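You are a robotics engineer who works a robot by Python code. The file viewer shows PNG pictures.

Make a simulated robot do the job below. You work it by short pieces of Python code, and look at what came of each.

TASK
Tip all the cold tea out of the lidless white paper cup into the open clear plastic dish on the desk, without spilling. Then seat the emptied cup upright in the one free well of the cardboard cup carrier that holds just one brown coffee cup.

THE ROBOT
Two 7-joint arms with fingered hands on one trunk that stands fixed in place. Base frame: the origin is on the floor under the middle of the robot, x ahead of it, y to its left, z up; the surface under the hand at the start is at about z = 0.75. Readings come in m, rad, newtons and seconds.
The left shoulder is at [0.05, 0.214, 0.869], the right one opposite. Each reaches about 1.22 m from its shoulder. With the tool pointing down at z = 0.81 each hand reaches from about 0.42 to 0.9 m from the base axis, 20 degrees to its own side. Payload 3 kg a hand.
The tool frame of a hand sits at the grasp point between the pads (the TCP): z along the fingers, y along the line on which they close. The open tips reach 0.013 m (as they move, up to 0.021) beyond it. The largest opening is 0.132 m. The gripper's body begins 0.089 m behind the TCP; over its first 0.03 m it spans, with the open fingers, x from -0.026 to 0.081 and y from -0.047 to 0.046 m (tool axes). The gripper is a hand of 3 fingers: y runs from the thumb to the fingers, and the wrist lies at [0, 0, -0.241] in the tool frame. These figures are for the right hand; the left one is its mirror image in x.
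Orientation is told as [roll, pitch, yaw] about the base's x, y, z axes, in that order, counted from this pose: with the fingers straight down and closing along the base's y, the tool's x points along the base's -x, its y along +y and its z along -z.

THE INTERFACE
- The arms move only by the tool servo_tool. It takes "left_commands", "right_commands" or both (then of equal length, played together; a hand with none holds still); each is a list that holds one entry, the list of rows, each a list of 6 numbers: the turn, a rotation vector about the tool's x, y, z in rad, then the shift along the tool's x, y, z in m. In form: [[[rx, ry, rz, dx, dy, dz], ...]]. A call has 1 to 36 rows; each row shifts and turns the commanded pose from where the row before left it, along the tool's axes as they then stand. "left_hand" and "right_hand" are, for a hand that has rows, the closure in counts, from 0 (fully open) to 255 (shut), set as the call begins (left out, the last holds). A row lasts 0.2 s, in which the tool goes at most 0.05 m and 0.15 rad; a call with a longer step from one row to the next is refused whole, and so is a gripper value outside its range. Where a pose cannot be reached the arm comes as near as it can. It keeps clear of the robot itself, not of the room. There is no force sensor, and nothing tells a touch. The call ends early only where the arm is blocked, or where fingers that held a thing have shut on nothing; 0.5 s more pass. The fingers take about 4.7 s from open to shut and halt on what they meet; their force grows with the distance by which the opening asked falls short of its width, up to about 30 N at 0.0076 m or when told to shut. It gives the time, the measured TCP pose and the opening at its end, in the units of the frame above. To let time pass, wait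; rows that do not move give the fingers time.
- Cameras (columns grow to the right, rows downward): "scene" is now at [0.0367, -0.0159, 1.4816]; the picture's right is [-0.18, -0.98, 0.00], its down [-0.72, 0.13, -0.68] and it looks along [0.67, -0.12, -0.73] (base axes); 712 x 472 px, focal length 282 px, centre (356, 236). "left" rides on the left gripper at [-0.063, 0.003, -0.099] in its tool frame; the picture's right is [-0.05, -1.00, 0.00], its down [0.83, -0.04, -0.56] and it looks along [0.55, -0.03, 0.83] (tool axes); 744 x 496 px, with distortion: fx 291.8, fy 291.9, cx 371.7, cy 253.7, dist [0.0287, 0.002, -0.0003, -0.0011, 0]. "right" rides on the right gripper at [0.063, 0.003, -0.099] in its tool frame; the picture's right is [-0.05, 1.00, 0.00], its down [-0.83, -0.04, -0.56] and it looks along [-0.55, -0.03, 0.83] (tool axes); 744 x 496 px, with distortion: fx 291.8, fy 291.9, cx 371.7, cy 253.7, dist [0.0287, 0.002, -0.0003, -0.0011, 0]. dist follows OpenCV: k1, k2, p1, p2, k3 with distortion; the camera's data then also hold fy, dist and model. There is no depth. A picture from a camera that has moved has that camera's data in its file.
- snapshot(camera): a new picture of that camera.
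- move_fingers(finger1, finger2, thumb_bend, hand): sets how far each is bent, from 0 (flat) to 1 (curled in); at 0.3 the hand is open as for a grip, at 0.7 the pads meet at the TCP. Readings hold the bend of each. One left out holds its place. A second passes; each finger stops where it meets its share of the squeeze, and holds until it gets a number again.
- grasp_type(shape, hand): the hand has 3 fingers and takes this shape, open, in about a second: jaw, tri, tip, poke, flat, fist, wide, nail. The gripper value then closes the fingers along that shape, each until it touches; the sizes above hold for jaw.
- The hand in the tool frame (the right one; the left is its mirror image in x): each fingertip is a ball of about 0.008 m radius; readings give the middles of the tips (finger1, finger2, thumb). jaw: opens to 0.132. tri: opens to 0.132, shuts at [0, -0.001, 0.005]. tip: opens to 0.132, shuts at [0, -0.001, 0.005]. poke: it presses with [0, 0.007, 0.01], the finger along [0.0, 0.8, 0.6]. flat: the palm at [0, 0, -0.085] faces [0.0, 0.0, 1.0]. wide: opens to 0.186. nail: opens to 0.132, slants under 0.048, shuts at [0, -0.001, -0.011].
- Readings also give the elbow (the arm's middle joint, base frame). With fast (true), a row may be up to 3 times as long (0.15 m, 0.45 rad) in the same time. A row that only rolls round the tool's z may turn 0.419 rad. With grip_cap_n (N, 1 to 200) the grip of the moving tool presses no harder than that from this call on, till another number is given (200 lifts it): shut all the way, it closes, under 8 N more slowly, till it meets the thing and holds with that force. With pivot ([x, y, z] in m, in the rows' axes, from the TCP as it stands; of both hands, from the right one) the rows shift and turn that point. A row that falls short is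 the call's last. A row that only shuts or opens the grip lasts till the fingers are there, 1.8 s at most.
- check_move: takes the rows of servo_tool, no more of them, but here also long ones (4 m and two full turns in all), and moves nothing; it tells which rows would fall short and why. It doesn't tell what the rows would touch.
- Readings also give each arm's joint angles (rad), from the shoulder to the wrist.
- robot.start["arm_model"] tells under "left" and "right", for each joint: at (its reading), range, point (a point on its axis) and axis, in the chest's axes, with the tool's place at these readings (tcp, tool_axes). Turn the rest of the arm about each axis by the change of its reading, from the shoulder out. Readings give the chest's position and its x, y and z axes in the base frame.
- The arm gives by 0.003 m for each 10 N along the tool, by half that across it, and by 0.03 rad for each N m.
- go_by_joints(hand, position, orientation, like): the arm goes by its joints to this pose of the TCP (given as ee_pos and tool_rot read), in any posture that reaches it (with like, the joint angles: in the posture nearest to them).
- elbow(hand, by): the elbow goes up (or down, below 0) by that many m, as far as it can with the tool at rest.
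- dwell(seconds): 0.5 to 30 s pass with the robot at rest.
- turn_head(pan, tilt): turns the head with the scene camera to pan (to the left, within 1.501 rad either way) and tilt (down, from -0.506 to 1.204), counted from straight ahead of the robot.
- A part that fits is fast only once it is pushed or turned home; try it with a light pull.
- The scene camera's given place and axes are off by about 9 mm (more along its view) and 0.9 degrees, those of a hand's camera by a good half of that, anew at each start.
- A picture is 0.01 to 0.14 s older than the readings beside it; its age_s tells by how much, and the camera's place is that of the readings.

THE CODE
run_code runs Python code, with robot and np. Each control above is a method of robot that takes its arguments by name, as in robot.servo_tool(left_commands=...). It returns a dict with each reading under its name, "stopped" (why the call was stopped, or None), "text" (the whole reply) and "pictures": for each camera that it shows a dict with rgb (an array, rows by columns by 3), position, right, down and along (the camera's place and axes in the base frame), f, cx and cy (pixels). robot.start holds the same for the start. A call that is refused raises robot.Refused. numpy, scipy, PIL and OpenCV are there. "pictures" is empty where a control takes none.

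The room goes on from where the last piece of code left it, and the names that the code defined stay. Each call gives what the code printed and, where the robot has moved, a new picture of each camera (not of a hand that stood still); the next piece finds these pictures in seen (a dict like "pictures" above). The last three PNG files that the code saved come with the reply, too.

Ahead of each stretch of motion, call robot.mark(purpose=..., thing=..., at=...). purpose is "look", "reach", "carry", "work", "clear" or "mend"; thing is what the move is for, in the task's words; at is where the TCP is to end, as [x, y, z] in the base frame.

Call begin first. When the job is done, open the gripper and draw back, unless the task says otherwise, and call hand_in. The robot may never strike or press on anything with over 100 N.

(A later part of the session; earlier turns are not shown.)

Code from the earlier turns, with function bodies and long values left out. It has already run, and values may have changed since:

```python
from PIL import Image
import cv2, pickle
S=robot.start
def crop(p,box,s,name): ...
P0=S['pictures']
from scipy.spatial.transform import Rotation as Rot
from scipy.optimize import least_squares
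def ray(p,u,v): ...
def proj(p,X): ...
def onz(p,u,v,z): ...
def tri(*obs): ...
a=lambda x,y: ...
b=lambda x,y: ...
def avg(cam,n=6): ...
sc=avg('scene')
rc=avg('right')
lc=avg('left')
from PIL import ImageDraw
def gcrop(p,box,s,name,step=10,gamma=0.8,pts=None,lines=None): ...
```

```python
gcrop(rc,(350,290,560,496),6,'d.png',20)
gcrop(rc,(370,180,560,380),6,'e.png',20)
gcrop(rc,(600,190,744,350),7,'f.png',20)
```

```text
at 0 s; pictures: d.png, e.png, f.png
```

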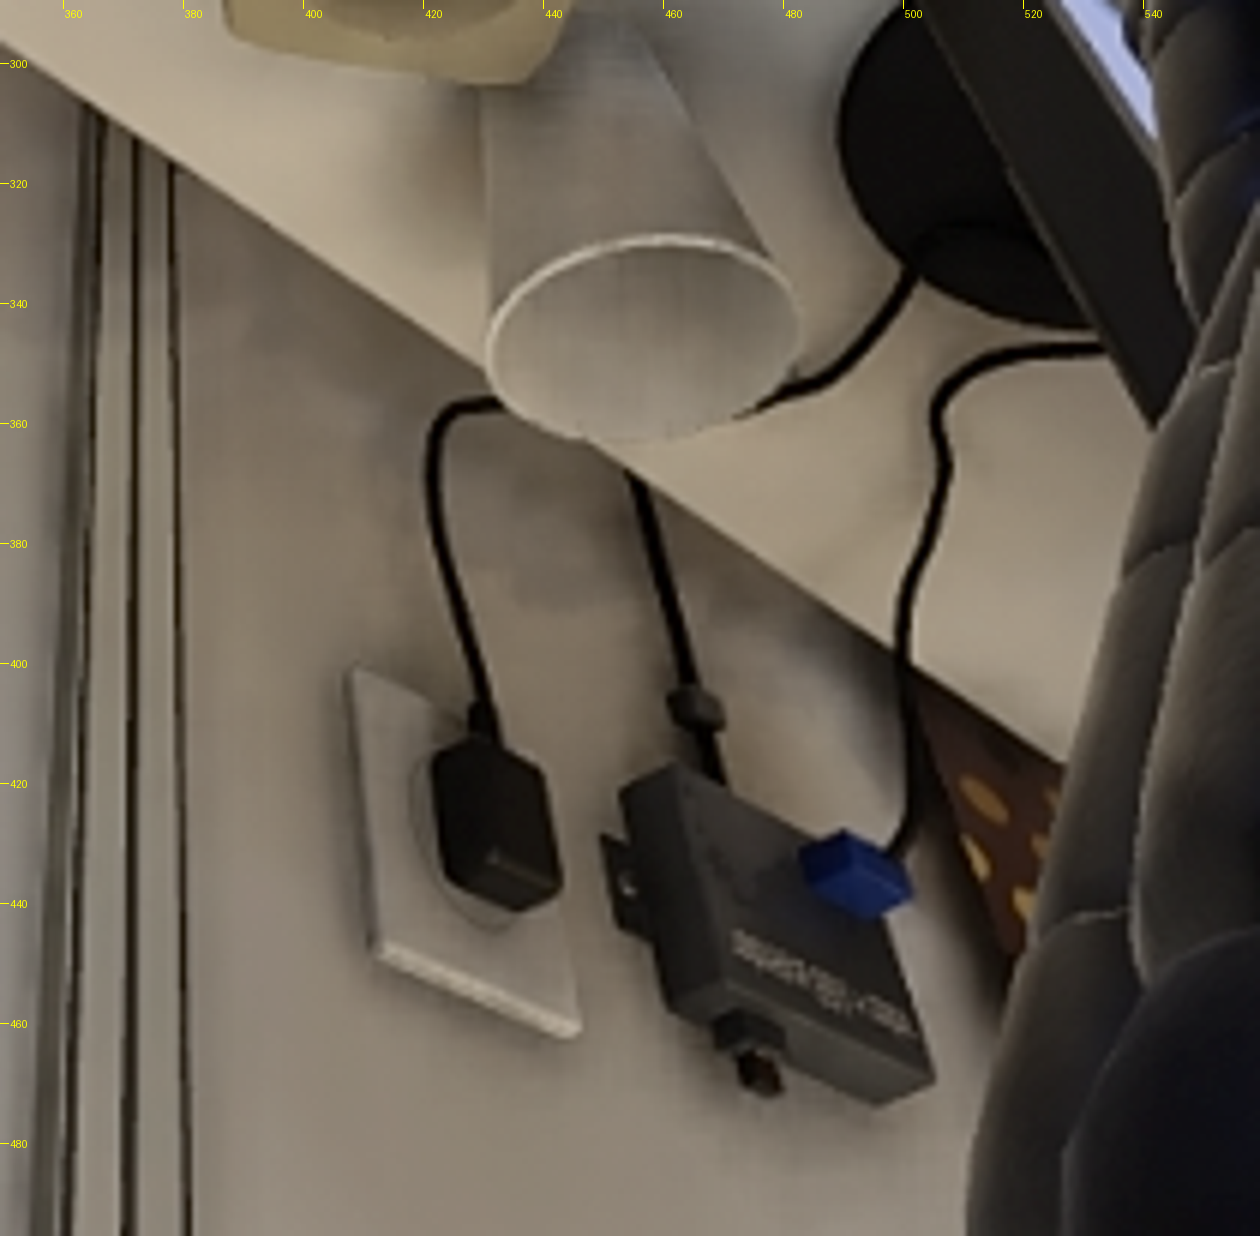

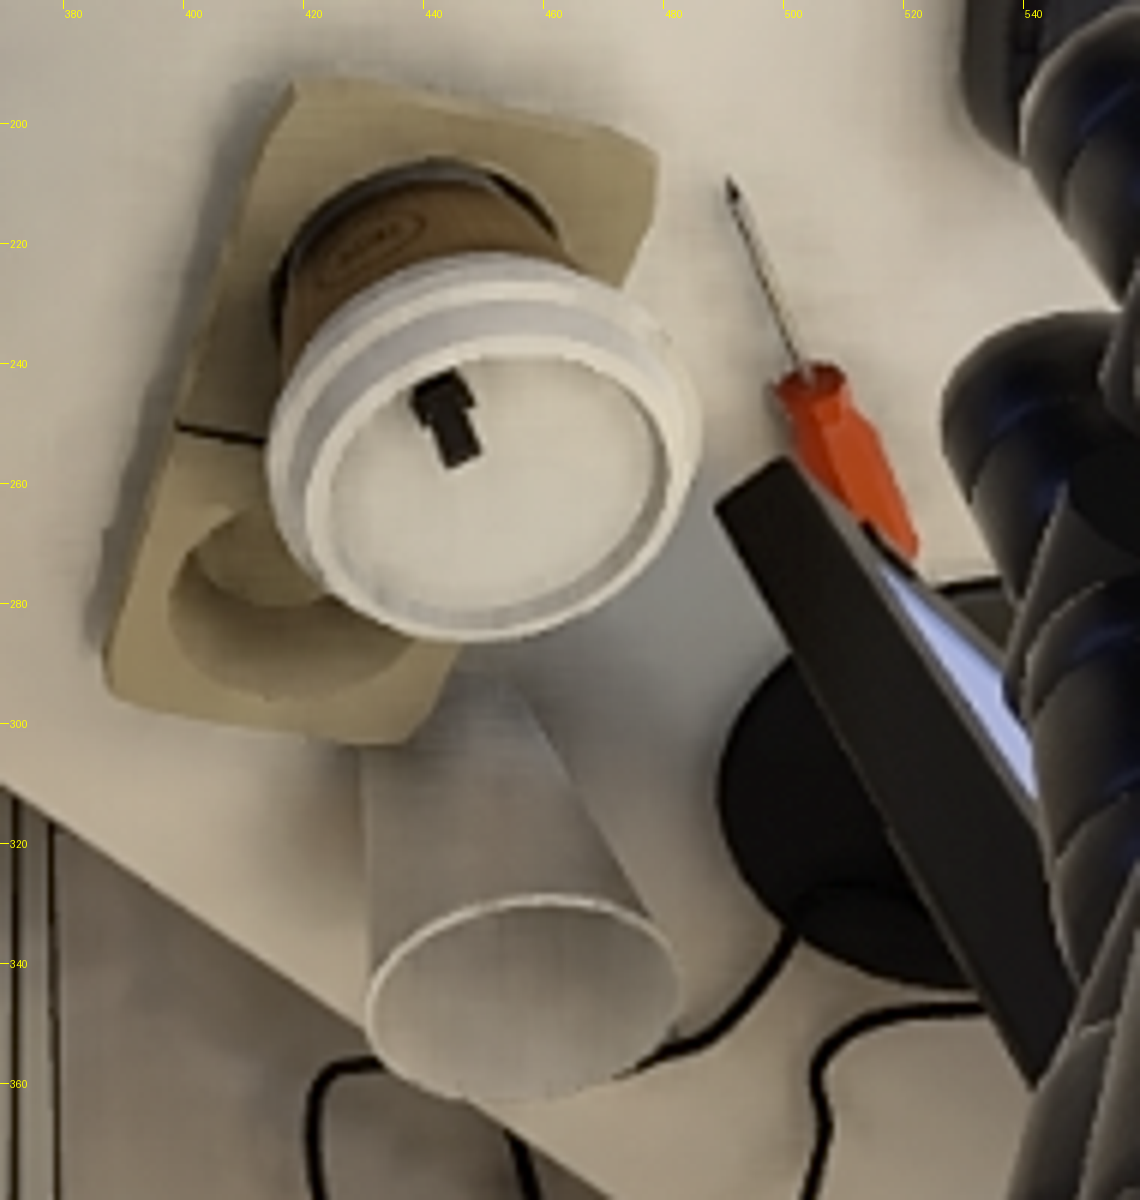

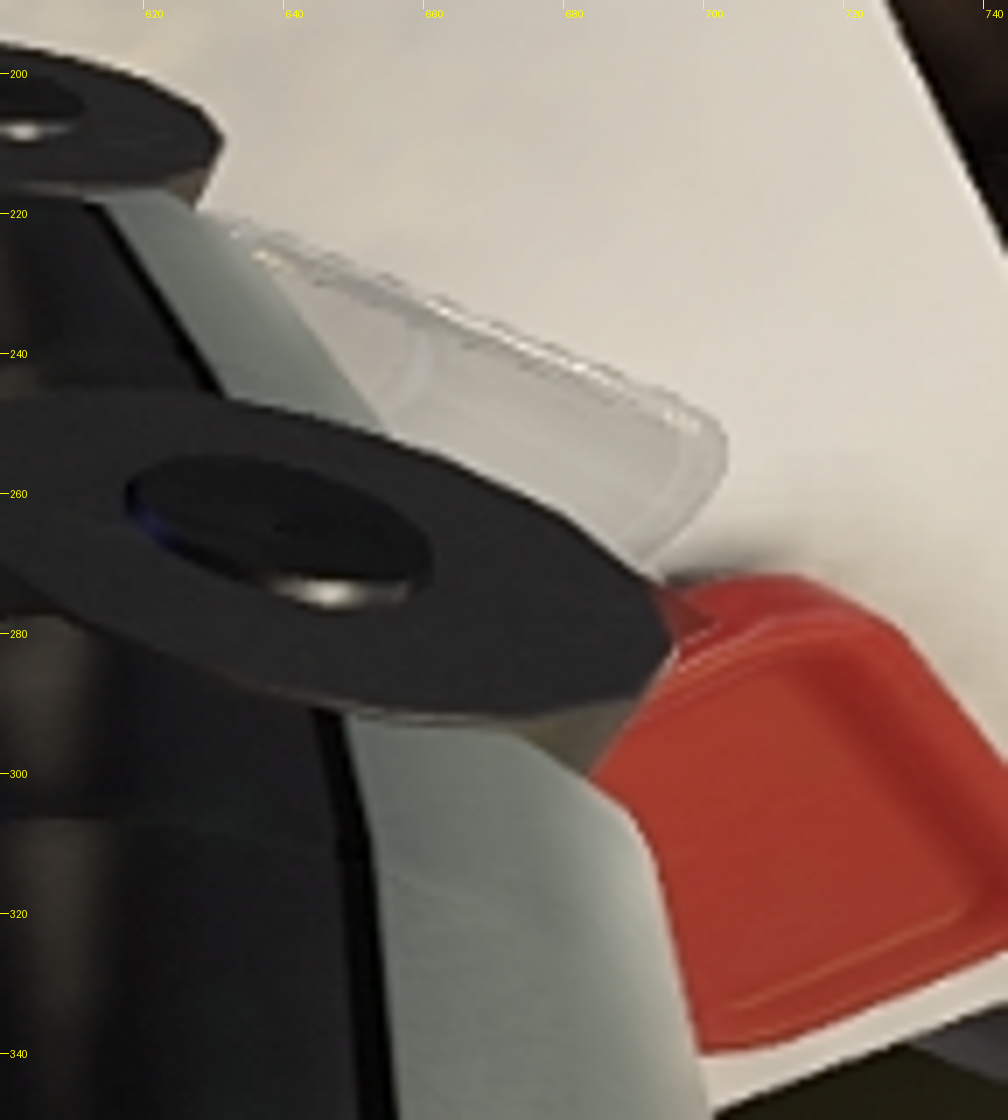

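```python
def G(x0,y0,s): return lambda x,y:(x0+x/s-.5,y0+y/s-.5)
sA=G(330,180,7); rB=G(200,0,4); lC=G(460,0,4); sL=G(150,80,9); sR=G(280,100,9); rC=G(30,130,5); rD=G(350,290,6); rE=G(370,180,6); rF=G(600,190,7)
views={'s0':('scene',sc),'r0':('right',rc),'l0':('left',lc)}
obs={
'sticker':{'s0':sA(185,594),'r0':rB(931,262),'l0':lC(577,626)},
'hinge1':{'s0':sA(590,479),'r0':rB(273,379)},
'hinge2':{'s0':sA(871,955),'l0':lC(820,1160)},
'scrBL':{'s0':sA(607,390),'r0':rB(217,496)},
'scrTL':{'s0':sA(846,108),'r0':rC(272,231)},
'keyZ':{'r0':rB(588,169),'l0':lC(815,712)},
'key1':{'r0':rB(421,299),'l0':lC(1023,638)},
'key4':{'r0':rB(361,56),'l0':lC(927,789)},
'keyX':{'r0':rB(573,85),'l0':lC(789,761)},
'keyE':{'r0':rB(439,90),'l0':lC(888,767)},
'mouse1':{'r0':rB(1354,339),'l0':lC(283,548)},
'mouse2':{'r0':rB(1461,713),'l0':lC(199,98)},
'sdtip':{'s0':sR(331,1150),'r0':rE(728,177)},
'sdneck':{'s0':sR(238,1062),'r0':rE(810,380)},
'plug1':{'s0':sR(561,870),'r0':rE(464,462)},
'plug2':{'s0':sR(1051,902),'r0':rC(1330,450)},
'plug3':{'s0':sA(772,110),'r0':rC(650,460)},
'sockTR':{'s0':sR(494,264),'r0':rD(380,945)},
'sockBR':{'s0':sR(503,433),'r0':rD(355,667)},
'sockTL':{'s0':sR(345,228),'r0':rD(580,1026)},
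'monBR':{'s0':sR(302,962),'r0':rE(785,456)},
'monBRb':{'s0':sR(332,935),'r0':rE(714,505)},
'seam':{'s0':sR(660,967),'r0':rE(176,427)},
}
R0=np.diag([-1.,1,-1])
def Rof(rpy): return Rot.from_euler('xyz',rpy).as_matrix()@R0
def pose(r,h='right'): return np.array(r[h+'_ee_pos']),Rof(r[h+'_tool_rot'])
def tips(r,h='right'):
    p,R=pose(r,h); return p+np.array(r[h+'_fingertips'])@R.T
print(proj(sc,tips(S)),proj(sc,tips(S,'left')))
print(sR(645,700),sR(1155,610),sL(212,1040),sL(855,935))
print(proj(rc,tips(S)),proj(lc,tips(S,'left')))
known=[('s0',tips(S)[0],sR(645,699),1.),('s0',tips(S)[2],sR(1155,609),1.),('s0',tips(S,'left')[1],sL(214,1043),1.),('s0',tips(S,'left')[2],sL(858,936),1.)]
def corr(p,x):
    q=dict(p); M=np.stack([p['right'],p['down'],p['along']],1)
    U,_,Vt=np.linalg.svd(M); M=U@Vt
    M2=M@Rot.from_rotvec(x[:3]).as_matrix()
    q['position']=np.array(p['position'])+M@x[3:6]; q['right'],q['down'],q['along']=M2.T; return q
cams=['scene','right','left']
OFF={c:np.zeros(6) for c in cams}
zpri={'sdtip':(0.753,0.004)}
def BA(verbose=True):
    global PT
    names=[n for n in obs if len(obs[n])>1]
    X0=[tri(*[(corr(views[v][1],OFF[views[v][0]]),*uv) for v,uv in obs[n].items()])[0] for n in names]
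    def res(x,detail=False):
        off={c:x[6*i:6*i+6] for i,c in enumerate(cams)}
        V={v:corr(p,off[c]) for v,(c,p) in views.items()}
        r=[];D={}
        for c in cams:
            k=1 if c=='scene' else .55
            r+=list(off[c][:3]/(k*0.009))+list(off[c][3:]/(k*np.array([.005,.005,.008])))
        for i,n in enumerate(names):
            X=x[18+3*i:21+3*i]
            for v,uv in obs[n].items():
                e=proj(V[v],X)[0]-uv; r+=list(e/0.5); D.setdefault(n,[]).append(round(float(np.linalg.norm(e)),1))
            if n in zpri: r.append((X[2]-zpri[n][0])/zpri[n][1])
        for v,X,uv,s in known:
            e=proj(V[v],X)[0]-uv; r+=list(e/s); D.setdefault('known',[]).append(e.round(1))
        return D if detail else np.array(r)
    o=least_squares(res,np.r_[np.concatenate([OFF[c] for c in cams]),np.ravel(X0)],loss='soft_l1',f_scale=2,x_scale=0.01)
    D=res(o.x,True)
    for i,c in enumerate(cams): OFF[c]=o.x[6*i:6*i+6]; print(c,np.degrees(OFF[c][:3]),OFF[c][3:])
    PT={n:o.x[18+3*i:21+3*i] for i,n in enumerate(names)}
    if verbose:
        for n in names: print(n,PT[n],D[n])
        print(D['known'])
BA()
def V(v): return corr(views[v][1],OFF[views[v][0]])
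```

```text
[[349.1393 180.452 ]
 [347.4453 174.4487]
 [406.448  170.1539]] [[172.2388 191.3208]
 [169.8603 197.8393]
 [241.3072 185.8798]]
(351.1666666666667, 177.27777777777777) (407.83333333333337, 167.27777777777777) (173.05555555555554, 195.05555555555554) (244.5, 183.38888888888889)
[[562.496  200.4728]
 [543.862  253.98  ]
 [192.6152 243.1369]] [[180.2444 198.0549]
 [198.756  251.6879]
 [553.8959 243.9671]]
scene [-0.4318 -0.2369  0.1571] [-0.002   0.0028 -0.0047]
right [-0.0046 -0.1961 -0.1049] [-0.0012  0.0009  0.0041]
left [-0.0045 -0.1847 -0.0693] [-0.0017 -0.0001  0.0004]
sticker [ 0.5569 -0.1053  0.7674] [0.4, 0.2, 0.4]
hinge1 [ 0.5819 -0.3016  0.7738] [0.0, 0.0]
hinge2 [ 0.3334 -0.3334  0.7719] [0.1, 0.1]
scrBL [ 0.6087 -0.3149  0.8044] [0.3, 0.1]
scrTL [ 0.6209 -0.3998  0.9491] [0.1, 0.0]
keyZ [ 0.5332 -0.2034  0.7692] [0.2, 0.2]
key1 [ 0.5627 -0.2548  0.7694] [0.1, 0.2]
key4 [ 0.5082 -0.2621  0.7687] [0.2, 0.4]
keyX [ 0.5151 -0.2061  0.769 ] [0.0, 0.0]
keyE [ 0.5155 -0.2423  0.769 ] [0.2, 0.2]
mouse1 [0.5787 0.0149 0.7836] [0.1, 0.1]
mouse2 [0.689  0.0831 0.7847] [0.3, 0.2]
sdtip [0.7461 0.0049 0.7585] [0.8, 0.2]
sdneck [0.8062 0.0385 0.7613] [0.4, 0.2]
plug1 [ 0.7396 -0.0922  0.8954] [0.0, 0.0]
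plug2 [ 0.6869 -0.2592  0.8981] [0.0, 0.0]
plug3 [ 0.6908 -0.408   0.8906] [0.0, 0.0]
sockTR [ 1.1015 -0.1172  0.9406] [0.2, 0.1]
sockBR [ 1.0977 -0.1163  0.8625] [0.3, 0.1]
sockTL [ 1.1467 -0.0559  0.9425] [0.1, 0.1]
monBR [0.7882 0.0052 0.8245] [0.1, 0.0]
monBRb [ 0.8042 -0.0077  0.8223] [0.1, 0.1]
seam [ 0.8021 -0.138   0.7862] [0.1, 0.0]
[array([-0.1,  0.3]), array([ 0.2, -0.1]), array([ 0.3, -0.1]), array([-0.7, -0.3])]
at 0 s; pictures: none, as the robot has not moved
```

```python
s0,r0,l0=V('s0'),V('r0'),V('l0')
def circ(c,r,n=48,R=np.eye(3)):
    t=np.linspace(0,2*np.pi,n+1); return np.array(c)+r*np.stack([np.cos(t),np.sin(t),0*t],1)@R.T
def fitcirc(ob,x0,z=None):
    def res(x):
        zz=x[2] if z is None else z
        r=[]
        for p,uvs in ob:
            C=proj(p,circ([x[0],x[1],zz],x[3],720))
            for uv in uvs:
                d=np.linalg.norm(C-uv,axis=1);i=d[:-1].argmin(); t=C[i+1]-C[i-1 if i else -2]; t/=np.linalg.norm(t)
                e=np.array(uv)-C[i]; r.append(e[0]*t[1]-e[1]*t[0])
        if z is not None: r.append(x[2]-z)
        return r
    o=least_squares(res,x0,x_scale=0.01,diff_step=1e-4); return o.x,np.std(o.fun)
rimR=[rD(*q) for q in [(490,350),(520,293),(580,255),(660,240),(740,252),(785,285),(800,325),(775,383),(700,428),(620,440),(540,422),(500,388)]]
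rimS=[sR(*q) for q in [(484,632),(460,600),(400,586),(340,590),(305,615),(320,692),(380,698),(440,683),(470,660)]]
print('rim',fitcirc([(r0,rimR),(s0,rimS)],[.93,-.045,.87,.04]))
wellR=[rE(*q) for q in [(168,610),(180,565),(215,527),(250,511),(185,655),(230,687),(290,698),(350,685),(400,655)]]
print('well',fitcirc([(r0,wellR)],[.85,-.11,.786,.03],z=.786))
wellB=[rE(*q) for q in [(188,560),(205,585),(245,602),(285,605),(325,596)]]
print('wellbottom',fitcirc([(r0,wellB)],[.85,-.11,.752,.03],z=.753))
lidR=[rE(*q) for q in [(305,510),(330,430),(400,365),(510,335),(600,350),(660,400),(682,470)]]+[rE(*q) for q in [(330,585),(400,630),(480,640),(580,612),(650,550)]]
lidS=[sR(*q) for q in [(520,810),(460,825),(580,826),(420,870)]]
print('lid',fitcirc([(r0,lidR)],[.76,-.08,.88,.04],z=.88))
for q in [(293,82),(655,150),(105,685),(405,743)]: print('carrier',onz(r0,*rE(*q),.786))
print('desk back edge',onz(r0,*rD(0,42),.75),onz(r0,*rD(1060,762),.75),onz(s0,*sR(475,682),.75),onz(s0,*sR(985,897),.75))
print('desk corners',onz(s0,*sL(75,1140),.75),onz(s0,*sL(660,790),.75),onz(s0,*sA(463,1315),.75))
# monitor
for q in [(195,250),(228,228)]:
    o,d=ray(s0,*sR(*q)); print('mon TR',[o+d*(x-o[0])/d[0] for x in (.788,.804,.82)])
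print('mon side from right',[ (lambda o,d:[o+d*(z-o[2])/d[2] for z in (.95,.97,.99)])(*ray(r0,*rE(1032,1088)))])
print('mon bottom',onz(s0,*sL(855,865),.8245))
for z in (1.05,1.07): print('mon top',onz(s0,*sL(412,115),z),onz(s0,*sR(195,250),z))
dA=G(210,180,14)
print('dish corner',tri((s0,*dA(245,510)),(r0,*rF(722,445))))
for z in (.80,.81): print([onz(s0,*dA(*q),z) for q in [(240,490),(400,322),(905,385),(800,615),(290,548),(740,630)]])
print([onz(s0,*dA(*q),.75) for q in [(370,680),(800,755),(865,715),(920,600)]])
```

```text
rim (array([ 0.9418, -0.0452,  0.8624,  0.0414]), np.float64(0.18057607002535217))
well (array([ 0.8627, -0.1018,  0.786 ,  0.0364]), np.float64(0.17399123513133657))
wellbottom (array([ 0.8605, -0.1023,  0.753 ,  0.0302]), np.float64(0.14953627814393702))
lid (array([ 0.759 , -0.0812,  0.88  ,  0.0385]), np.float64(0.17351089919883983))
carrier [ 0.7059 -0.1134  0.786 ]
carrier [ 0.7251 -0.0257  0.786 ]
carrier [ 0.8927 -0.1563  0.786 ]
carrier [ 0.9175 -0.0657  0.786 ]
desk back edge [ 0.9306 -0.2276  0.75  ] [1.3731 0.2271 0.75  ] [ 1.063  -0.0913  0.75  ] [ 0.8614 -0.2938  0.75  ]
desk corners [0.9876 0.605  0.75  ] [1.2162 0.3897 0.75  ] [ 0.2405 -0.1467  0.75  ]
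mon TR [array([0.788 , 0.004 , 1.1134]), array([0.804 , 0.0044, 1.1056]), array([0.82  , 0.0048, 1.0977])]
mon TR [array([ 0.788 , -0.0068,  1.1193]), array([ 0.804 , -0.0066,  1.1116]), array([ 0.82  , -0.0065,  1.1039])]
mon side from right [[array([0.8577, 0.024 , 0.95  ]), array([0.8301, 0.0065, 0.97  ]), array([ 0.8026, -0.011 ,  0.99  ])]]
mon bottom [1.0203 0.2569 0.8245]
mon top [1.2837 0.3999 1.05  ] [0.9176 0.007  1.05  ]
mon top [1.2259 0.3809 1.07  ] [0.8767 0.006  1.07  ]
dish corner (array([0.8009, 0.2988, 0.8139]), [0.0036, 0.0036])
[array([0.8301, 0.3099, 0.8   ]), array([0.8893, 0.2764, 0.8   ]), array([0.8394, 0.1451, 0.8   ]), array([0.7585, 0.1692, 0.8   ]), array([0.8059, 0.295 , 0.8   ]), array([0.7559, 0.1835, 0.8   ])]
[array([0.8184, 0.3051, 0.81  ]), array([0.8767, 0.2722, 0.81  ]), array([0.8276, 0.1427, 0.81  ]), array([0.7479, 0.1666, 0.81  ]), array([0.7946, 0.2905, 0.81  ]), array([0.7453, 0.1806, 0.81  ])]
[array([0.8079, 0.2914, 0.75  ]), array([0.7604, 0.181 , 0.75  ]), array([0.7716, 0.165 , 0.75  ]), array([0.8115, 0.1516, 0.75  ])]
at 0 s; pictures: none, as the robot has not moved
```

```python
def ontool(p,uv,r,h,x=0):
    P,R=pose(r,h); o,d=ray(p,*uv); o=R.T@(o-P); d=R.T@d; return o+d*(x-o[0])/d[0]
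print([ontool(s0,sR(*q),S,'right',x) for q,x in [((1060,335),0),((1133,468),.012),((1160,572),.01),((1155,610),0)]])
print([ontool(s0,sL(*q),S,'left',x) for q,x in [((560,650),0),((695,785),.012),((808,885),.01),((858,936),0)]])
print([ontool(r0,q,S,'right',x) for q,x in [((150,315),.012),((170,252),.011),((640,266),.024),((603,203),.023)]])
AM=S['arm_model']; CH=np.array(S['chest position'])
def fk(h,q):
    m=AM[h]; Rr=np.eye(3); t=np.zeros(3); pts=[]
    for i in range(7):
        p=np.array(m['point'][i]); pts.append(Rr@p+t+CH)
        Ri=Rot.from_rotvec(np.array(m['axis'][i])*(q[i]-m['at'][i])).as_matrix()
        t=t+Rr@(p-Ri@p); Rr=Rr@Ri
    return Rr@np.array(m['tcp'])+t+CH, Rr@np.array(m['tool_axes']).T, np.array(pts)
def ik(h,P,R,q0):
    lo,hi=np.array(AM[h]['range']).T
    def res(q):
        p,Rr,_=fk(h,q); return np.r_[(p-P)*10,Rot.from_matrix(Rr@R.T).as_rotvec()*3,0.03*(q-q0)*np.array([1,3,2,4,1,3,1]),0.1*q[2]]
    o=least_squares(res,np.clip(q0,lo+1e-4,hi-1e-4),bounds=(lo,hi)); return o.x,np.linalg.norm(o.fun[:3])/10,np.linalg.norm(o.fun[3:6])/3
rad=np.radians
def Rgr(h,psi,th):
    a=np.array([np.cos(rad(psi)),np.sin(rad(psi)),0]);u=np.array([0,0,1.])
    z=np.cos(rad(th))*a-np.sin(rad(th))*u; c=np.sin(rad(th))*a+np.cos(rad(th))*u
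    x=c if h=='right' else -c
    return np.stack([x,np.cross(z,x),z],1)
def handsph(h,gap):
    m=1 if h=='right' else -1; L=[]
    yt=gap/2+.008; zt=0.004+0.009*(1-((yt-.042)/.034)**2)
    f=(yt-.008)/.066
    ch=np.array([[.028,-.09],[.034+.028*f,-.036-.01*f],[.022+.05*f,-.010-.004*f+(zt-.004)*.6],[yt,zt]])
    for x,sg in((.012,1),(-.012,1),(0,-1)):
        for i in range(3):
            for t in np.linspace(0,1,6):
                p=ch[i]*(1-t)+ch[i+1]*t; r=[.012,.014,.012,.009]; L.append([x,sg*p[0],p[1],r[i]*(1-t)+r[i+1]*t])
    for y in np.linspace(-.033,.033,5):
        for x in(-.014,.014):
            for z in(-.099,-.12): L.append([x,y,z,.015])
    L+= [[m*.066,0,-.105,.018],[m*.045,0,-.11,.014]]
    for z in(-.15,-.17,-.19): L.append([0,0,z,.033])
    for z in(-.23,-.26,-.30): L.append([0,0,z,.06])
    return np.array(L)
def sdcyl(X,c,r0_,r1_,z0,z1):
    t=np.clip((X[:,2]-z0)/(z1-z0),0,1); dr=np.hypot(X[:,0]-c[0],X[:,1]-c[1])-(r0_+(r1_-r0_)*t); dz=np.maximum(z0-X[:,2],X[:,2]-z1)
    return np.hypot(np.maximum(dr,0),np.maximum(dz,0))+np.minimum(np.maximum(dr,dz),0)
def sdbox(X,c,ang,hs):
    Y=np.abs((X-c)@Rot.from_euler('z',ang,degrees=True).as_matrix())-hs
    return np.linalg.norm(np.maximum(Y,0),axis=1)+np.minimum(Y.max(1),0)
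BR=np.array([.759,-.081]); WELL=np.array([.862,-.102]); CUP=np.array([.942,-.045]); DISH=np.array([.815,.225])
def env(X):
    md=np.array([np.cos(rad(46.5)),np.sin(rad(46.5))]); mc=np.array([.796,-.001])+md*.25
    return dict(brown=np.minimum.reduce([sdcyl(X,BR,.03,.044,.75,.86),sdcyl(X,BR,.047,.047,.855,.868),sdcyl(X,BR,.042,.039,.868,.881),sdcyl(X,[.74,-.094],.006,.006,.88,.897)]),
      monitor=sdbox(X,np.r_[mc,.969],46.5,np.array([.25,.012,.147])), wall=(1.21-(X[:,0]-X[:,1]))/2**.5, desk=X[:,2]-.75,
      carrier=sdbox(X,np.r_[(BR+WELL)/2,.768],-11.5,np.array([.105,.05,.018])), dish=sdbox(X,np.r_[DISH,.779],67,np.array([.08,.052,.029])),
      mouse=np.minimum(sdcyl(X,[.695,.085],.05,.04,.75,.787),sdcyl(X,[.585,.015],.05,.04,.75,.787)),
      cups2=np.minimum(sdcyl(X,[.69,-.28],.047,.047,.75,.898),sdcyl(X,[.70,-.385],.047,.047,.75,.898)), red=sdcyl(X,[.91,.41],.09,.09,.75,.80))
def clr(sph,P,R,n=3):
    X=P+sph[:,:3]@R.T; e={k:round(float((v-sph[:,3]).min()),3) for k,v in env(X).items()}
    return sorted(e.items(),key=lambda t:t[1])[:n]
for h in('right','left'):
  for zg in(.825,.835):
    for th in(40,45,50,55,60,65):
        print(h,zg,th,[(psi,clr(handsph(h,.095),np.r_[WELL,zg+.003]-Rgr(h,psi,th)[:,2]*.008,Rgr(h,psi,th),1)[0][1]) for psi in(-25,-11,0,15,30,45,60)])
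```

```text
[array([ 0.    , -0.0376, -0.0816]), array([ 0.012 , -0.0572, -0.0484]), array([ 0.01  , -0.0701, -0.0139]), array([ 0.    , -0.0747,  0.0055])]
[array([ 0.    , -0.0356, -0.0811]), array([ 0.012 , -0.0559, -0.0503]), array([ 0.01  , -0.0716, -0.0181]), array([ 0.    , -0.0762,  0.0054])]
[array([ 0.012 , -0.0518, -0.0491]), array([ 0.011 , -0.0644, -0.0204]), array([ 0.024 ,  0.0494, -0.0532]), array([ 0.023 ,  0.0617, -0.024 ])]
right 0.825 40 [(-25, -0.018), (-11, -0.011), (0, -0.01), (15, -0.015), (30, -0.019), (45, -0.02), (60, -0.015)]
right 0.825 45 [(-25, -0.013), (-11, -0.004), (0, -0.002), (15, -0.01), (30, -0.016), (45, -0.018), (60, -0.016)]
right 0.825 50 [(-25, -0.007), (-11, 0.002), (0, 0.005), (15, -0.004), (30, -0.013), (45, -0.016), (60, -0.016)]
right 0.825 55 [(-25, -0.002), (-11, 0.009), (0, 0.011), (15, 0.002), (30, -0.009), (45, -0.014), (60, -0.015)]
right 0.825 60 [(-25, 0.005), (-11, 0.016), (0, 0.018), (15, 0.007), (30, -0.005), (45, -0.012), (60, -0.014)]
right 0.825 65 [(-25, 0.001), (-11, 0.023), (0, 0.024), (15, 0.013), (30, -0.0), (45, -0.009), (60, -0.013)]
right 0.835 40 [(-25, -0.014), (-11, -0.005), (0, -0.002), (15, -0.011), (30, -0.015), (45, -0.017), (60, -0.016)]
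right 0.835 45 [(-25, -0.008), (-11, 0.002), (0, 0.004), (15, -0.005), (30, -0.011), (45, -0.015), (60, -0.016)]
right 0.835 50 [(-25, -0.001), (-11, 0.009), (0, 0.011), (15, 0.001), (30, -0.007), (45, -0.013), (60, -0.015)]
right 0.835 55 [(-25, 0.005), (-11, 0.016), (0, 0.018), (15, 0.008), (30, -0.003), (45, -0.011), (60, -0.014)]
right 0.835 60 [(-25, 0.006), (-11, 0.022), (0, 0.024), (15, 0.012), (30, 0.001), (45, -0.009), (60, -0.013)]
right 0.835 65 [(-25, 0.001), (-11, 0.024), (0, 0.03), (15, 0.017), (30, 0.004), (45, -0.006), (60, -0.012)]
left 0.825 40 [(-25, -0.01), (-11, -0.011), (0, -0.018), (15, -0.018), (30, -0.022), (45, -0.022), (60, -0.015)]
left 0.825 45 [(-25, -0.003), (-11, -0.004), (0, -0.011), (15, -0.018), (30, -0.019), (45, -0.019), (60, -0.014)]
left 0.825 50 [(-25, 0.003), (-11, 0.001), (0, -0.006), (15, -0.015), (30, -0.019), (45, -0.019), (60, -0.015)]
left 0.825 55 [(-25, 0.01), (-11, 0.008), (0, 0.0), (15, -0.01), (30, -0.019), (45, -0.019), (60, -0.016)]
left 0.825 60 [(-25, 0.006), (-11, 0.015), (0, 0.007), (15, -0.005), (30, -0.016), (45, -0.019), (60, -0.016)]
left 0.825 65 [(-25, 0.001), (-11, 0.022), (0, 0.013), (15, 0.001), (30, -0.012), (45, -0.017), (60, -0.016)]
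left 0.835 40 [(-25, -0.004), (-11, -0.006), (0, -0.013), (15, -0.019), (30, -0.02), (45, -0.02), (60, -0.015)]
left 0.835 45 [(-25, 0.003), (-11, 0.001), (0, -0.007), (15, -0.015), (30, -0.019), (45, -0.019), (60, -0.015)]
left 0.835 50 [(-25, 0.01), (-11, 0.008), (0, -0.0), (15, -0.01), (30, -0.017), (45, -0.017), (60, -0.016)]
left 0.835 55 [(-25, 0.011), (-11, 0.015), (0, 0.006), (15, -0.004), (30, -0.014), (45, -0.018), (60, -0.016)]
left 0.835 60 [(-25, 0.006), (-11, 0.021), (0, 0.012), (15, 0.0), (30, -0.011), (45, -0.017), (60, -0.016)]
left 0.835 65 [(-25, 0.001), (-11, 0.024), (0, 0.018), (15, 0.005), (30, -0.007), (45, -0.015), (60, -0.015)]
at 0 s; pictures: none, as the robot has not moved
```

```python
RIM=.0414; HC=.112; RB=.029
def cupsph():
    L=[]
    for t in np.linspace(0,1,9):
        for p in circ([0,0,-HC*t],RIM+(RB-RIM)*t,20)[:-1]: L.append(np.r_[p,.001])
    return np.array(L)
CS=cupsph()
Rz=lambda d:Rot.from_euler('z',d,degrees=True).as_matrix(); Ry=lambda d:Rot.from_euler('y',d,degrees=True).as_matrix()
# cup frame: origin rim centre, z up, x = approach heading
def tool_from_cup(h,c,Rc,th,dg,deep=0.006):
    Rg=Rgr(h,0,th); pg=np.array([0,0,-dg])-Rg[:,2]*deep
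    return c+Rc@pg,Rc@Rg
def pourcup(lip,L,al,phi):
    Rc=Rz(L)@Ry(al)@Rz(-phi); return np.array(lip)-Rz(L)@Ry(al)@np.array([RIM,0,0]),Rc
h='right';th=55;dg=.034
q=np.array(AM[h]['at'])+np.array([0,0,0,0,0,0,3.14])
for psi in(0,15,30):
    P,R=tool_from_cup(h,np.r_[CUP,.862],Rz(psi),th,dg); qq,e1,e2=ik(h,P,R,q); print('grasp',psi,qq,round(e1,4),round(e2,3),clr(handsph(h,.12),P,R))
P,R=tool_from_cup(h,np.r_[WELL,.865],Rz(-3),th,dg); qq,e1,e2=ik(h,P,R,q); print('place',qq,round(e1,4),clr(handsph(h,.095),P,R))
qg=qq
for L,phi in[(70,45),(70,60),(85,45),(85,60),(95,55),(-115,-45),(-115,-55),(-135,-45),(-135,-55),(-150,-55),(-100,-55),(-80,-55)]:
    q=qg.copy()
    for t in np.linspace(0,1,5):
        P,R=tool_from_cup(h,np.array([.72,-.1+.3*t,1.0]),Rz((L-phi)*t),th,dg); q,_,_=ik(h,P,R,q)
    print(L,phi)
    for al,zl in[(0,.935),(30,.91),(60,.865),(90,.85),(112,.85)]:
        lip=np.r_[DISH-.015*Rz(L)[:2,0],zl]; c,Rc=pourcup(lip,L,al,phi); P,R=tool_from_cup(h,c,Rc,th,dg)
        q,e1,e2=ik(h,P,R,q); print('  ',al,q.round(2),round(e1,3),round(e2,2),'wr',(P-.241*R[:,2]).round(2),clr(handsph(h,.076),P,R,2),clr(CS,c,Rc,2))
```

```text
('mouse', 0.048)]
   90 [-0.73  0.47 -0.1   0.03 -1.12  0.63  1.38] 0.143 0.38 wr [0.75 0.41 0.96] [('dish', 0.031), ('monitor', 0.07)] [('dish', 0.041), ('monitor', 0.052)]
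   112 [-0.77  0.5  -0.11  0.06 -1.42  0.64  1.14] 0.171 0.45 wr [0.76 0.44 0.89] [('dish', 0.032), ('red', 0.047)] [('dish', 0.041), ('monitor', 0.061)]
85 45
   0 [-0.4   0.38  0.01  0.07  0.19  0.38  1.23] 0.0 0.0 wr [0.7  0.08 1.1 ] [('monitor', 0.032), ('dish', 0.072)] [('dish', 0.014), ('monitor', 0.053)]
   30 [-0.52  0.42 -0.04 -0.02 -0.28  0.54  1.28] 0.027 0.07 wr [0.71 0.18 1.13] [('monitor', 0.032), ('dish', 0.062)] [('dish', 0.01), ('monitor', 0.035)]
   60 [-0.62  0.44 -0.08 -0.01 -0.67  0.57  1.2 ] 0.072 0.19 wr [0.72 0.29 1.07] [('dish', 0.033), ('monitor', 0.04)] [('monitor', 0.022), ('dish', 0.023)]
   90 [-0.71  0.47 -0.1   0.02 -1.05  0.59  1.06] 0.118 0.32 wr [0.73 0.39 0.99] [('dish', 0.039), ('monitor', 0.058)] [('monitor', 0.027), ('dish', 0.042)]
   112 [-0.76  0.49 -0.11  0.05 -1.35  0.6   0.92] 0.146 0.39 wr [0.73 0.43 0.92] [('dish', 0.033), ('red', 0.055)] [('monitor', 0.041), ('dish', 0.041)]
85 60
   0 [-0.48  0.37  0.    0.09 -0.03  0.36  1.61] 0.0 0.0 wr [0.68 0.11 1.1 ] [('monitor', 0.035), ('dish', 0.072)] [('dish', 0.014), ('monitor', 0.052)]
   30 [-0.56  0.42 -0.05 -0.02 -0.44  0.53  1.56] 0.026 0.07 wr [0.69 0.21 1.11] [('monitor', 0.034), ('dish', 0.058)] [('dish', 0.01), ('monitor', 0.035)]
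   60 [-0.65  0.45 -0.09  0.   -0.81  0.56  1.46] 0.07 0.19 wr [0.7  0.31 1.05] [('dish', 0.028), ('monitor', 0.043)] [('monitor', 0.022), ('dish', 0.023)]
   90 [-0.73  0.48 -0.11  0.03 -1.18  0.58  1.3 ] 0.112 0.3 wr [0.71 0.39 0.96] [('dish', 0.031), ('monitor', 0.064)] [('monitor', 0.027), ('dish', 0.041)]
   112 [-0.77  0.51 -0.11  0.06 -1.47  0.59  1.15] 0.135 0.36 wr [0.71 0.42 0.89] [('dish', 0.031), ('red', 0.054)] [('monitor', 0.041), ('dish', 0.041)]
95 55
   0 [-0.4   0.4   0.01  0.03  0.18  0.41  1.24] 0.0 0.0 wr [0.71 0.08 1.1 ] [('monitor', 0.025), ('dish', 0.072)] [('dish', 0.014), ('monitor', 0.045)]
   30 [-0.52  0.42 -0.04 -0.02 -0.32  0.51  1.28] 0.023 0.06 wr [0.7  0.18 1.12] [('monitor', 0.024), ('dish', 0.059)] [('dish', 0.01), ('monitor', 0.022)]
   60 [-0.63  0.45 -0.08 -0.   -0.76  0.53  1.24] 0.058 0.15 wr [0.69 0.28 1.06] [('dish', 0.029), ('monitor', 0.034)] [('monitor', 0.008), ('dish', 0.021)]
   90 [-0.72  0.48 -0.1   0.03 -1.16  0.54  1.16] 0.094 0.25 wr [0.69 0.37 0.97] [('dish', 0.034), ('monitor', 0.06)] [('monitor', 0.014), ('dish', 0.041)]
   112 [-0.76  0.51 -0.11  0.06 -1.47  0.55  1.08] 0.115 0.31 wr [0.68 0.4  0.9 ] [('dish', 0.032), ('red', 0.063)] [('monitor', 0.031), ('dish', 0.041)]
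-115 -45
   0 [-0.8   0.45  0.04 -0.07 -0.58  0.6   3.  ] 0.154 0.45 wr [0.79 0.41 1.1 ] [('dish', 0.071), ('red', 0.092)] [('dish', 0.014), ('red', 0.039)]
   30 [-0.93  0.43  0.23 -0.06 -0.23  0.49  3.  ] 0.108 0.39 wr [0.75 0.32 1.13] [('dish', 0.059), ('red', 0.098)] [('dish', 0.011), ('red', 0.035)]
   60 [-0.9   0.41  0.31  0.04  0.19  0.29  3.  ] 0.057 0.25 wr [0.7  0.21 1.07] [('dish', 0.031), ('red', 0.073)] [('red', 0.019), ('dish', 0.025)]
   90 [-0.62  0.43  0.16  0.1   0.73  0.15  2.92] 0.0 0.0 wr [0.66 0.13 0.99] [('dish', 0.032), ('red', 0.079)] [('dish', 0.042), ('red', 0.06)]
   112 [-0.71  0.58  0.25 -0.1   1.12  0.19  3.  ] 0.0 0.0 wr [0.64 0.09 0.92] [('dish', 0.034), ('mouse', 0.071)] [('dish', 0.041), ('monitor', 0.089)]
-115 -55
   0 [-0.75  0.44 -0.   -0.05 -0.57  0.57  3.  ] 0.137 0.37 wr [0.77 0.4  1.1 ] [('dish', 0.071), ('red', 0.09)] [('dish', 0.014), ('red', 0.039)]
   30 [-0.87  0.44  0.17 -0.06 -0.26  0.48  3.  ] 0.091 0.29 wr [0.73 0.31 1.12] [('dish', 0.056), ('red', 0.098)] [('dish', 0.01), ('red', 0.035)]
   60 [-0.92  0.43  0.29  0.02  0.1   0.29  3.  ] 0.044 0.18 wr [0.68 0.21 1.06] [('dish', 0.028), ('red', 0.071)] [('red', 0.019), ('dish', 0.025)]
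   90 [-0.94  0.49  0.34 -0.02  0.56  0.2   3.  ] 0.0 0.0 wr [0.65 0.14 0.97] [('dish', 0.028), ('red', 0.075)] [('dish', 0.041), ('red', 0.06)]
   112 [-0.65  0.6   0.19 -0.12  0.98  0.14  3.  ] 0.0 0.0 wr [0.63 0.1  0.9 ] [('dish', 0.033), ('mouse', 0.054)] [('dish', 0.041), ('monitor', 0.089)]
-135 -45
   0 [-0.85  0.45  0.1  -0.1  -0.59  0.64  3.  ] 0.194 0.63 wr [0.85 0.41 1.1 ] [('dish', 0.071), ('monitor', 0.083)] [('dish', 0.014), ('red', 0.042)]
   30 [-1.05  0.42  0.34 -0.06 -0.25  0.49  3.  ] 0.142 0.62 wr [0.78 0.33 1.13] [('dish', 0.059), ('monitor', 0.083)] [('dish', 0.01), ('red', 0.032)]
   60 [-0.78  0.39  0.29  0.15  0.39  0.13  3.  ] 0.077 0.46 wr [0.7  0.25 1.07] [('dish', 0.031), ('red', 0.063)] [('red', 0.021), ('dish', 0.023)]
   90 [-0.58  0.47  0.08  0.13  1.94 -0.03  1.9 ] 0.001 0.0 wr [0.64 0.19 0.99] [('dish', 0.032), ('red', 0.071)] [('dish', 0.042), ('red', 0.062)]
   112 [-0.5   0.59  0.04 -0.03  1.84 -0.02  2.17] 0.0 0.0 wr [0.61 0.16 0.92] [('dish', 0.033), ('mouse', 0.073)] [('dish', 0.041), ('monitor', 0.088)]
-135 -55
   0 [-0.81  0.45  0.07 -0.08 -0.58  0.62  3.  ] 0.174 0.54 wr [0.83 0.4  1.1 ] [('dish', 0.071), ('monitor', 0.089)] [('dish', 0.014), ('red', 0.042)]
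   30 [-1.    0.43  0.28 -0.07 -0.29  0.49  3.  ] 0.126 0.51 wr [0.76 0.33 1.12] [('dish', 0.056), ('monitor', 0.089)] [('dish', 0.01), ('red', 0.032)]
   60 [-1.04  0.41  0.41  0.05  0.12  0.22  3.  ] 0.073 0.41 wr [0.68 0.26 1.06] [('dish', 0.028), ('red', 0.062)] [('red', 0.021), ('dish', 0.023)]
   90 [-0.62  0.49  0.1   0.1   1.76 -0.05  1.93] 0.002 0.0 wr [0.62 0.2  0.97] [('dish', 0.028), ('red', 0.067)] [('dish', 0.041), ('red', 0.062)]
   112 [-0.52  0.58  0.04 -0.04  1.47 -0.05  2.39] 0.0 0.0 wr [0.6  0.17 0.9 ] [('dish', 0.032), ('mouse', 0.072)] [('dish', 0.041), ('monitor', 0.087)]
-150 -55
   0 [-0.84  0.46  0.11 -0.1  -0.6   0.65  3.  ] 0.204 0.66 wr [0.88 0.39 1.1 ] [('monitor', 0.066), ('dish', 0.071)] [('dish', 0.014), ('red', 0.049)]
   30 [-1.07  0.43  0.35 -0.08 -0.31  0.49  3.  ] 0.152 0.69 wr [0.79 0.34 1.12] [('dish', 0.056), ('monitor', 0.064)] [('dish', 0.01), ('red', 0.037)]
   60 [-0.63  0.46  0.06  0.13  2.33 -0.19  1.34] 0.072 0.15 wr [0.7  0.29 1.06] [('dish', 0.028), ('red', 0.061)] [('dish', 0.02), ('red', 0.031)]
   90 [-0.65  0.49  0.09  0.09  1.78 -0.14  2.  ] 0.026 0.04 wr [0.62 0.25 0.97] [('dish', 0.028), ('red', 0.067)] [('dish', 0.041), ('monitor', 0.065)]
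   112 [-0.67  0.52  0.09  0.04  1.23 -0.15  2.66] 0.012 0.02 wr [0.6  0.23 0.9 ] [('dish', 0.033), ('mouse', 0.081)] [('dish', 0.041), ('monitor', 0.072)]
-100 -55
   0 [-0.69  0.43 -0.07 -0.01 -0.56  0.53  2.99] 0.109 0.28 wr [0.72 0.38 1.1 ] [('dish', 0.071), ('red', 0.089)] [('dish', 0.014), ('red', 0.042)]
   30 [-0.72  0.43  0.05 -0.04 -0.23  0.47  3.  ] 0.066 0.16 wr [0.71 0.28 1.12] [('dish', 0.056), ('red', 0.106)] [('dish', 0.01), ('red', 0.032)]
   60 [-0.68  0.44  0.12 -0.01  0.17  0.34  3.  ] 0.021 0.04 wr [0.69 0.18 1.06] [('dish', 0.028), ('red', 0.082)] [('red', 0.021), ('dish', 0.024)]
   90 [-0.47  0.55  0.08 -0.11  0.69  0.3   3.  ] 0.0 0.0 wr [0.67 0.09 0.97] [('dish', 0.028), ('monitor', 0.074)] [('dish', 0.041), ('red', 0.062)]
   112 [-0.38  0.58  0.07 -0.    1.77  0.23  2.05] 0.001 0.0 wr [0.67 0.06 0.9 ] [('dish', 0.033), ('mouse', 0.054)] [('dish', 0.041), ('monitor', 0.093)]
-80 -55
   0 [-0.69  0.43 -0.06 -0.02 -0.52  0.5   2.7 ] 0.072 0.18 wr [0.68 0.34 1.1 ] [('dish', 0.071), ('red', 0.091)] [('dish', 0.014), ('red', 0.052)]
   30 [-0.6   0.43 -0.02 -0.03 -0.08  0.46  2.76] 0.042 0.09 wr [0.69 0.24 1.12] [('dish', 0.056), ('red', 0.108)] [('dish', 0.01), ('red', 0.04)]
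   60 [-0.48  0.45  0.04 -0.02  0.45  0.39  2.66] 0.019 0.04 wr [0.71 0.14 1.06] [('dish', 0.028), ('monitor', 0.074)] [('dish', 0.019), ('red', 0.035)]
   90 [-0.37  0.49  0.09  0.03  1.17  0.34  2.28] 0.016 0.03 wr [0.73 0.05 0.97] [('monitor', 0.012), ('dish', 0.028)] [('dish', 0.041), ('red', 0.071)]
   112 [-0.32  0.52  0.09  0.09  1.75  0.37  1.87] 0.024 0.05 wr [0.73 0.02 0.9 ] [('brown', -0.029), ('monitor', -0.004)] [('dish', 0.041), ('desk', 0.099)]
at 0 s; pictures: none, as the robot has not moved
```

```python
for h in('right','left'):
  q=np.array(AM[h]['at'])+np.array([0,0,0,0,0,0,3.14*(h=='right')])
  for psi in(-15,0,15,30):
    P,R=tool_from_cup(h,np.r_[CUP,.862],Rz(psi),th,dg); qq,e1,e2=ik(h,P,R,q); print(h,'grasp',psi,qq.round(2),round(e1,4),round(e2,3),clr(handsph(h,.12),P,R,2), fk(h,qq)[2][3:].round(2).tolist())
  P,R=tool_from_cup(h,np.r_[WELL,.865],Rz(-12),th,dg); qq,e1,e2=ik(h,P,R,q); print('place',qq.round(2),round(e1,4),clr(handsph(h,.095),P,R,2),fk(h,qq)[2][3:].round(2).tolist())
qg=qq
for L,phi in[(70,60),(-115,-55),(-100,-55),(-135,-55)]:
    q=qg.copy()
    for t in np.linspace(0,1,5):
        P,R=tool_from_cup(h,np.array([.72,-.1+.3*t,1.0]),Rz((L-phi)*t),th,dg); q,_,_=ik(h,P,R,q)
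    print(L,phi)
    for al,zl in[(0,.935),(30,.91),(60,.865),(90,.85),(112,.85)]:
        lip=np.r_[DISH-.015*Rz(L)[:2,0],zl]; c,Rc=pourcup(lip,L,al,phi); P,R=tool_from_cup(h,c,Rc,th,dg)
        q,e1,e2=ik(h,P,R,q); print('  ',al,q.round(2),round(e1,3),round(e2,2),'wr',(P-.241*R[:,2]).round(2),clr(handsph(h,.076),P,R,1),clr(CS,c,Rc,1))
```

```text
right grasp -15 [-0.25  0.46 -0.04 -0.02 -0.31  0.41  2.15] 0.0428 0.087 [('monitor', -0.056), ('carrier', 0.025)] [[0.49, -0.08, 1.05], [0.56, -0.06, 1.07], [0.75, -0.03, 1.03], [0.79, -0.04, 0.98]]
right grasp 0 [-0.21  0.46 -0.02 -0.03 -0.14  0.4   1.82] 0.0335 0.065 [('monitor', -0.024), ('carrier', 0.03)] [[0.5, -0.11, 1.05], [0.57, -0.09, 1.08], [0.76, -0.06, 1.03], [0.79, -0.06, 0.98]]
right grasp 15 [-0.16  0.46 -0.   -0.03  0.06  0.4   1.47] 0.0317 0.061 [('monitor', 0.011), ('carrier', 0.041)] [[0.5, -0.14, 1.05], [0.57, -0.13, 1.08], [0.76, -0.09, 1.03], [0.8, -0.08, 0.98]]
right grasp 30 [-0.12  0.46  0.02 -0.02  0.24  0.41  1.13] 0.038 0.075 [('monitor', 0.045), ('carrier', 0.053)] [[0.51, -0.17, 1.05], [0.58, -0.16, 1.07], [0.77, -0.12, 1.03], [0.8, -0.1, 0.98]]
place [-0.22  0.38 -0.03  0.14 -0.31  0.3   2.18] 0.0 [('brown', 0.01), ('carrier', 0.025)] [[0.49, -0.1, 1.16], [0.56, -0.08, 1.15], [0.72, -0.07, 1.03], [0.76, -0.08, 0.98]]
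left grasp -15 [-0.31  0.46  0.01 -0.03 -0.02  0.38  1.6 ] 0.0517 0.095 [('monitor', -0.056), ('carrier', 0.033)] [[0.49, 0.08, 1.05], [0.55, 0.06, 1.07], [0.74, 0.01, 1.02], [0.78, 0.0, 0.98]]
left grasp 0 [-0.35  0.46 -0.01 -0.03 -0.2   0.39  1.93] 0.0561 0.106 [('monitor', -0.024), ('carrier', 0.041)] [[0.48, 0.06, 1.05], [0.54, 0.03, 1.07], [0.73, -0.02, 1.02], [0.77, -0.02, 0.98]]
left grasp 15 [-0.39  0.46 -0.02 -0.02 -0.36  0.41  2.25] 0.067 0.135 [('monitor', 0.011), ('carrier', 0.052)] [[0.47, 0.04, 1.05], [0.53, 0.01, 1.07], [0.72, -0.04, 1.02], [0.76, -0.04, 0.98]]
left grasp 30 [-0.41  0.46 -0.03 -0.02 -0.47  0.43  2.53] 0.0826 0.18 [('monitor', 0.042), ('brown', 0.056)] [[0.46, 0.02, 1.05], [0.53, -0.01, 1.07], [0.71, -0.06, 1.03], [0.75, -0.05, 0.98]]
place [-0.43  0.46  0.   -0.03 -0.13  0.42  1.79] 0.0094 [('brown', 0.01), ('carrier', 0.025)] [[0.47, 0.03, 1.06], [0.53, -0.0, 1.08], [0.71, -0.07, 1.03], [0.75, -0.07, 0.98]]
70 60
   0 [-0.2   0.28  0.02  0.27 -0.36  0.22  2.13] 0.0 0.0 wr [0.66 0.15 1.1 ] [('monitor', 0.059)] [('dish', 0.014)]
   30 [0.01 0.3  0.08 0.23 0.35 0.32 1.58] 0.0 0.0 wr [0.69 0.24 1.11] [('monitor', 0.055)] [('dish', 0.01)]
   60 [0.21 0.38 0.06 0.15 0.82 0.47 1.56] 0.0 0.0 wr [0.73 0.34 1.05] [('dish', 0.027)] [('dish', 0.025)]
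   90 [0.24 0.49 0.11 0.04 1.23 0.59 1.86] 0.019 0.05 wr [0.75 0.41 0.96] [('dish', 0.026)] [('dish', 0.041)]
   112 [0.28 0.52 0.12 0.07 1.51 0.6  1.94] 0.041 0.11 wr [0.76 0.44 0.89] [('dish', 0.03)] [('dish', 0.041)]
-115 -55
   0 [ 0.21  0.43  0.08 -0.01  0.56  0.57  0.31] 0.014 0.04 wr [0.77 0.4  1.1 ] [('dish', 0.073)] [('dish', 0.014)]
   30 [ 0.19  0.33 -0.02  0.15  0.2   0.36  0.19] 0.0 0.0 wr [0.73 0.31 1.12] [('dish', 0.059)] [('dish', 0.01)]
   60 [ 0.05  0.33 -0.15  0.25 -0.59  0.19  0.92] 0.0 0.0 wr [0.68 0.21 1.06] [('dish', 0.029)] [('red', 0.019)]
   90 [-0.01  0.37 -0.3   0.37 -1.67  0.29  2.15] 0.0 0.0 wr [0.65 0.14 0.97] [('dish', 0.034)] [('dish', 0.041)]
   112 [-0.22  0.42 -0.13  0.39 -1.99  0.45  2.17] 0.0 0.0 wr [0.63 0.1  0.9 ] [('dish', 0.033)] [('dish', 0.041)]
-100 -55
   0 [0.25 0.36 0.04 0.12 0.52 0.44 0.38] 0.0 0.0 wr [0.72 0.38 1.1 ] [('dish', 0.074)] [('dish', 0.014)]
   30 [ 0.14  0.31 -0.03  0.19  0.05  0.32  0.56] 0.0 0.0 wr [0.71 0.28 1.12] [('dish', 0.059)] [('dish', 0.01)]
   60 [-0.05  0.33 -0.12  0.24 -0.75  0.26  1.25] 0.0 0.0 wr [0.69 0.18 1.06] [('dish', 0.029)] [('red', 0.021)]
   90 [-0.23  0.39 -0.12  0.29 -1.42  0.37  1.75] 0.0 0.0 wr [0.67 0.09 0.97] [('dish', 0.034)] [('dish', 0.041)]
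   112 [-0.34  0.45 -0.05  0.28 -1.72  0.47  1.75] 0.0 0.0 wr [0.67 0.06 0.9 ] [('dish', 0.033)] [('dish', 0.041)]
-135 -55
   0 [ 0.2   0.43  0.08 -0.01  0.58  0.6   0.04] 0.052 0.14 wr [0.83 0.4  1.1 ] [('dish', 0.072)] [('dish', 0.014)]
   30 [ 0.19  0.43  0.01 -0.05  0.33  0.55 -0.08] 0.0 0.0 wr [0.76 0.33 1.12] [('dish', 0.059)] [('dish', 0.01)]
   60 [ 0.06  0.58  0.   -0.29 -0.01  0.58 -0.16] 0.0 0.0 wr [0.68 0.26 1.06] [('dish', 0.029)] [('red', 0.021)]
   90 [ 0.7   0.65 -0.56 -0.23 -0.84  0.36 -0.19] 0.001 0.0 wr [0.62 0.2  0.97] [('dish', 0.034)] [('dish', 0.041)]
   112 [ 0.78  0.65 -0.63 -0.02 -1.94  0.26  0.89] 0.025 0.03 wr [0.6  0.17 0.9 ] [('dish', 0.032)] [('dish', 0.041)]
at 0 s; pictures: none, as the robot has not moved
```

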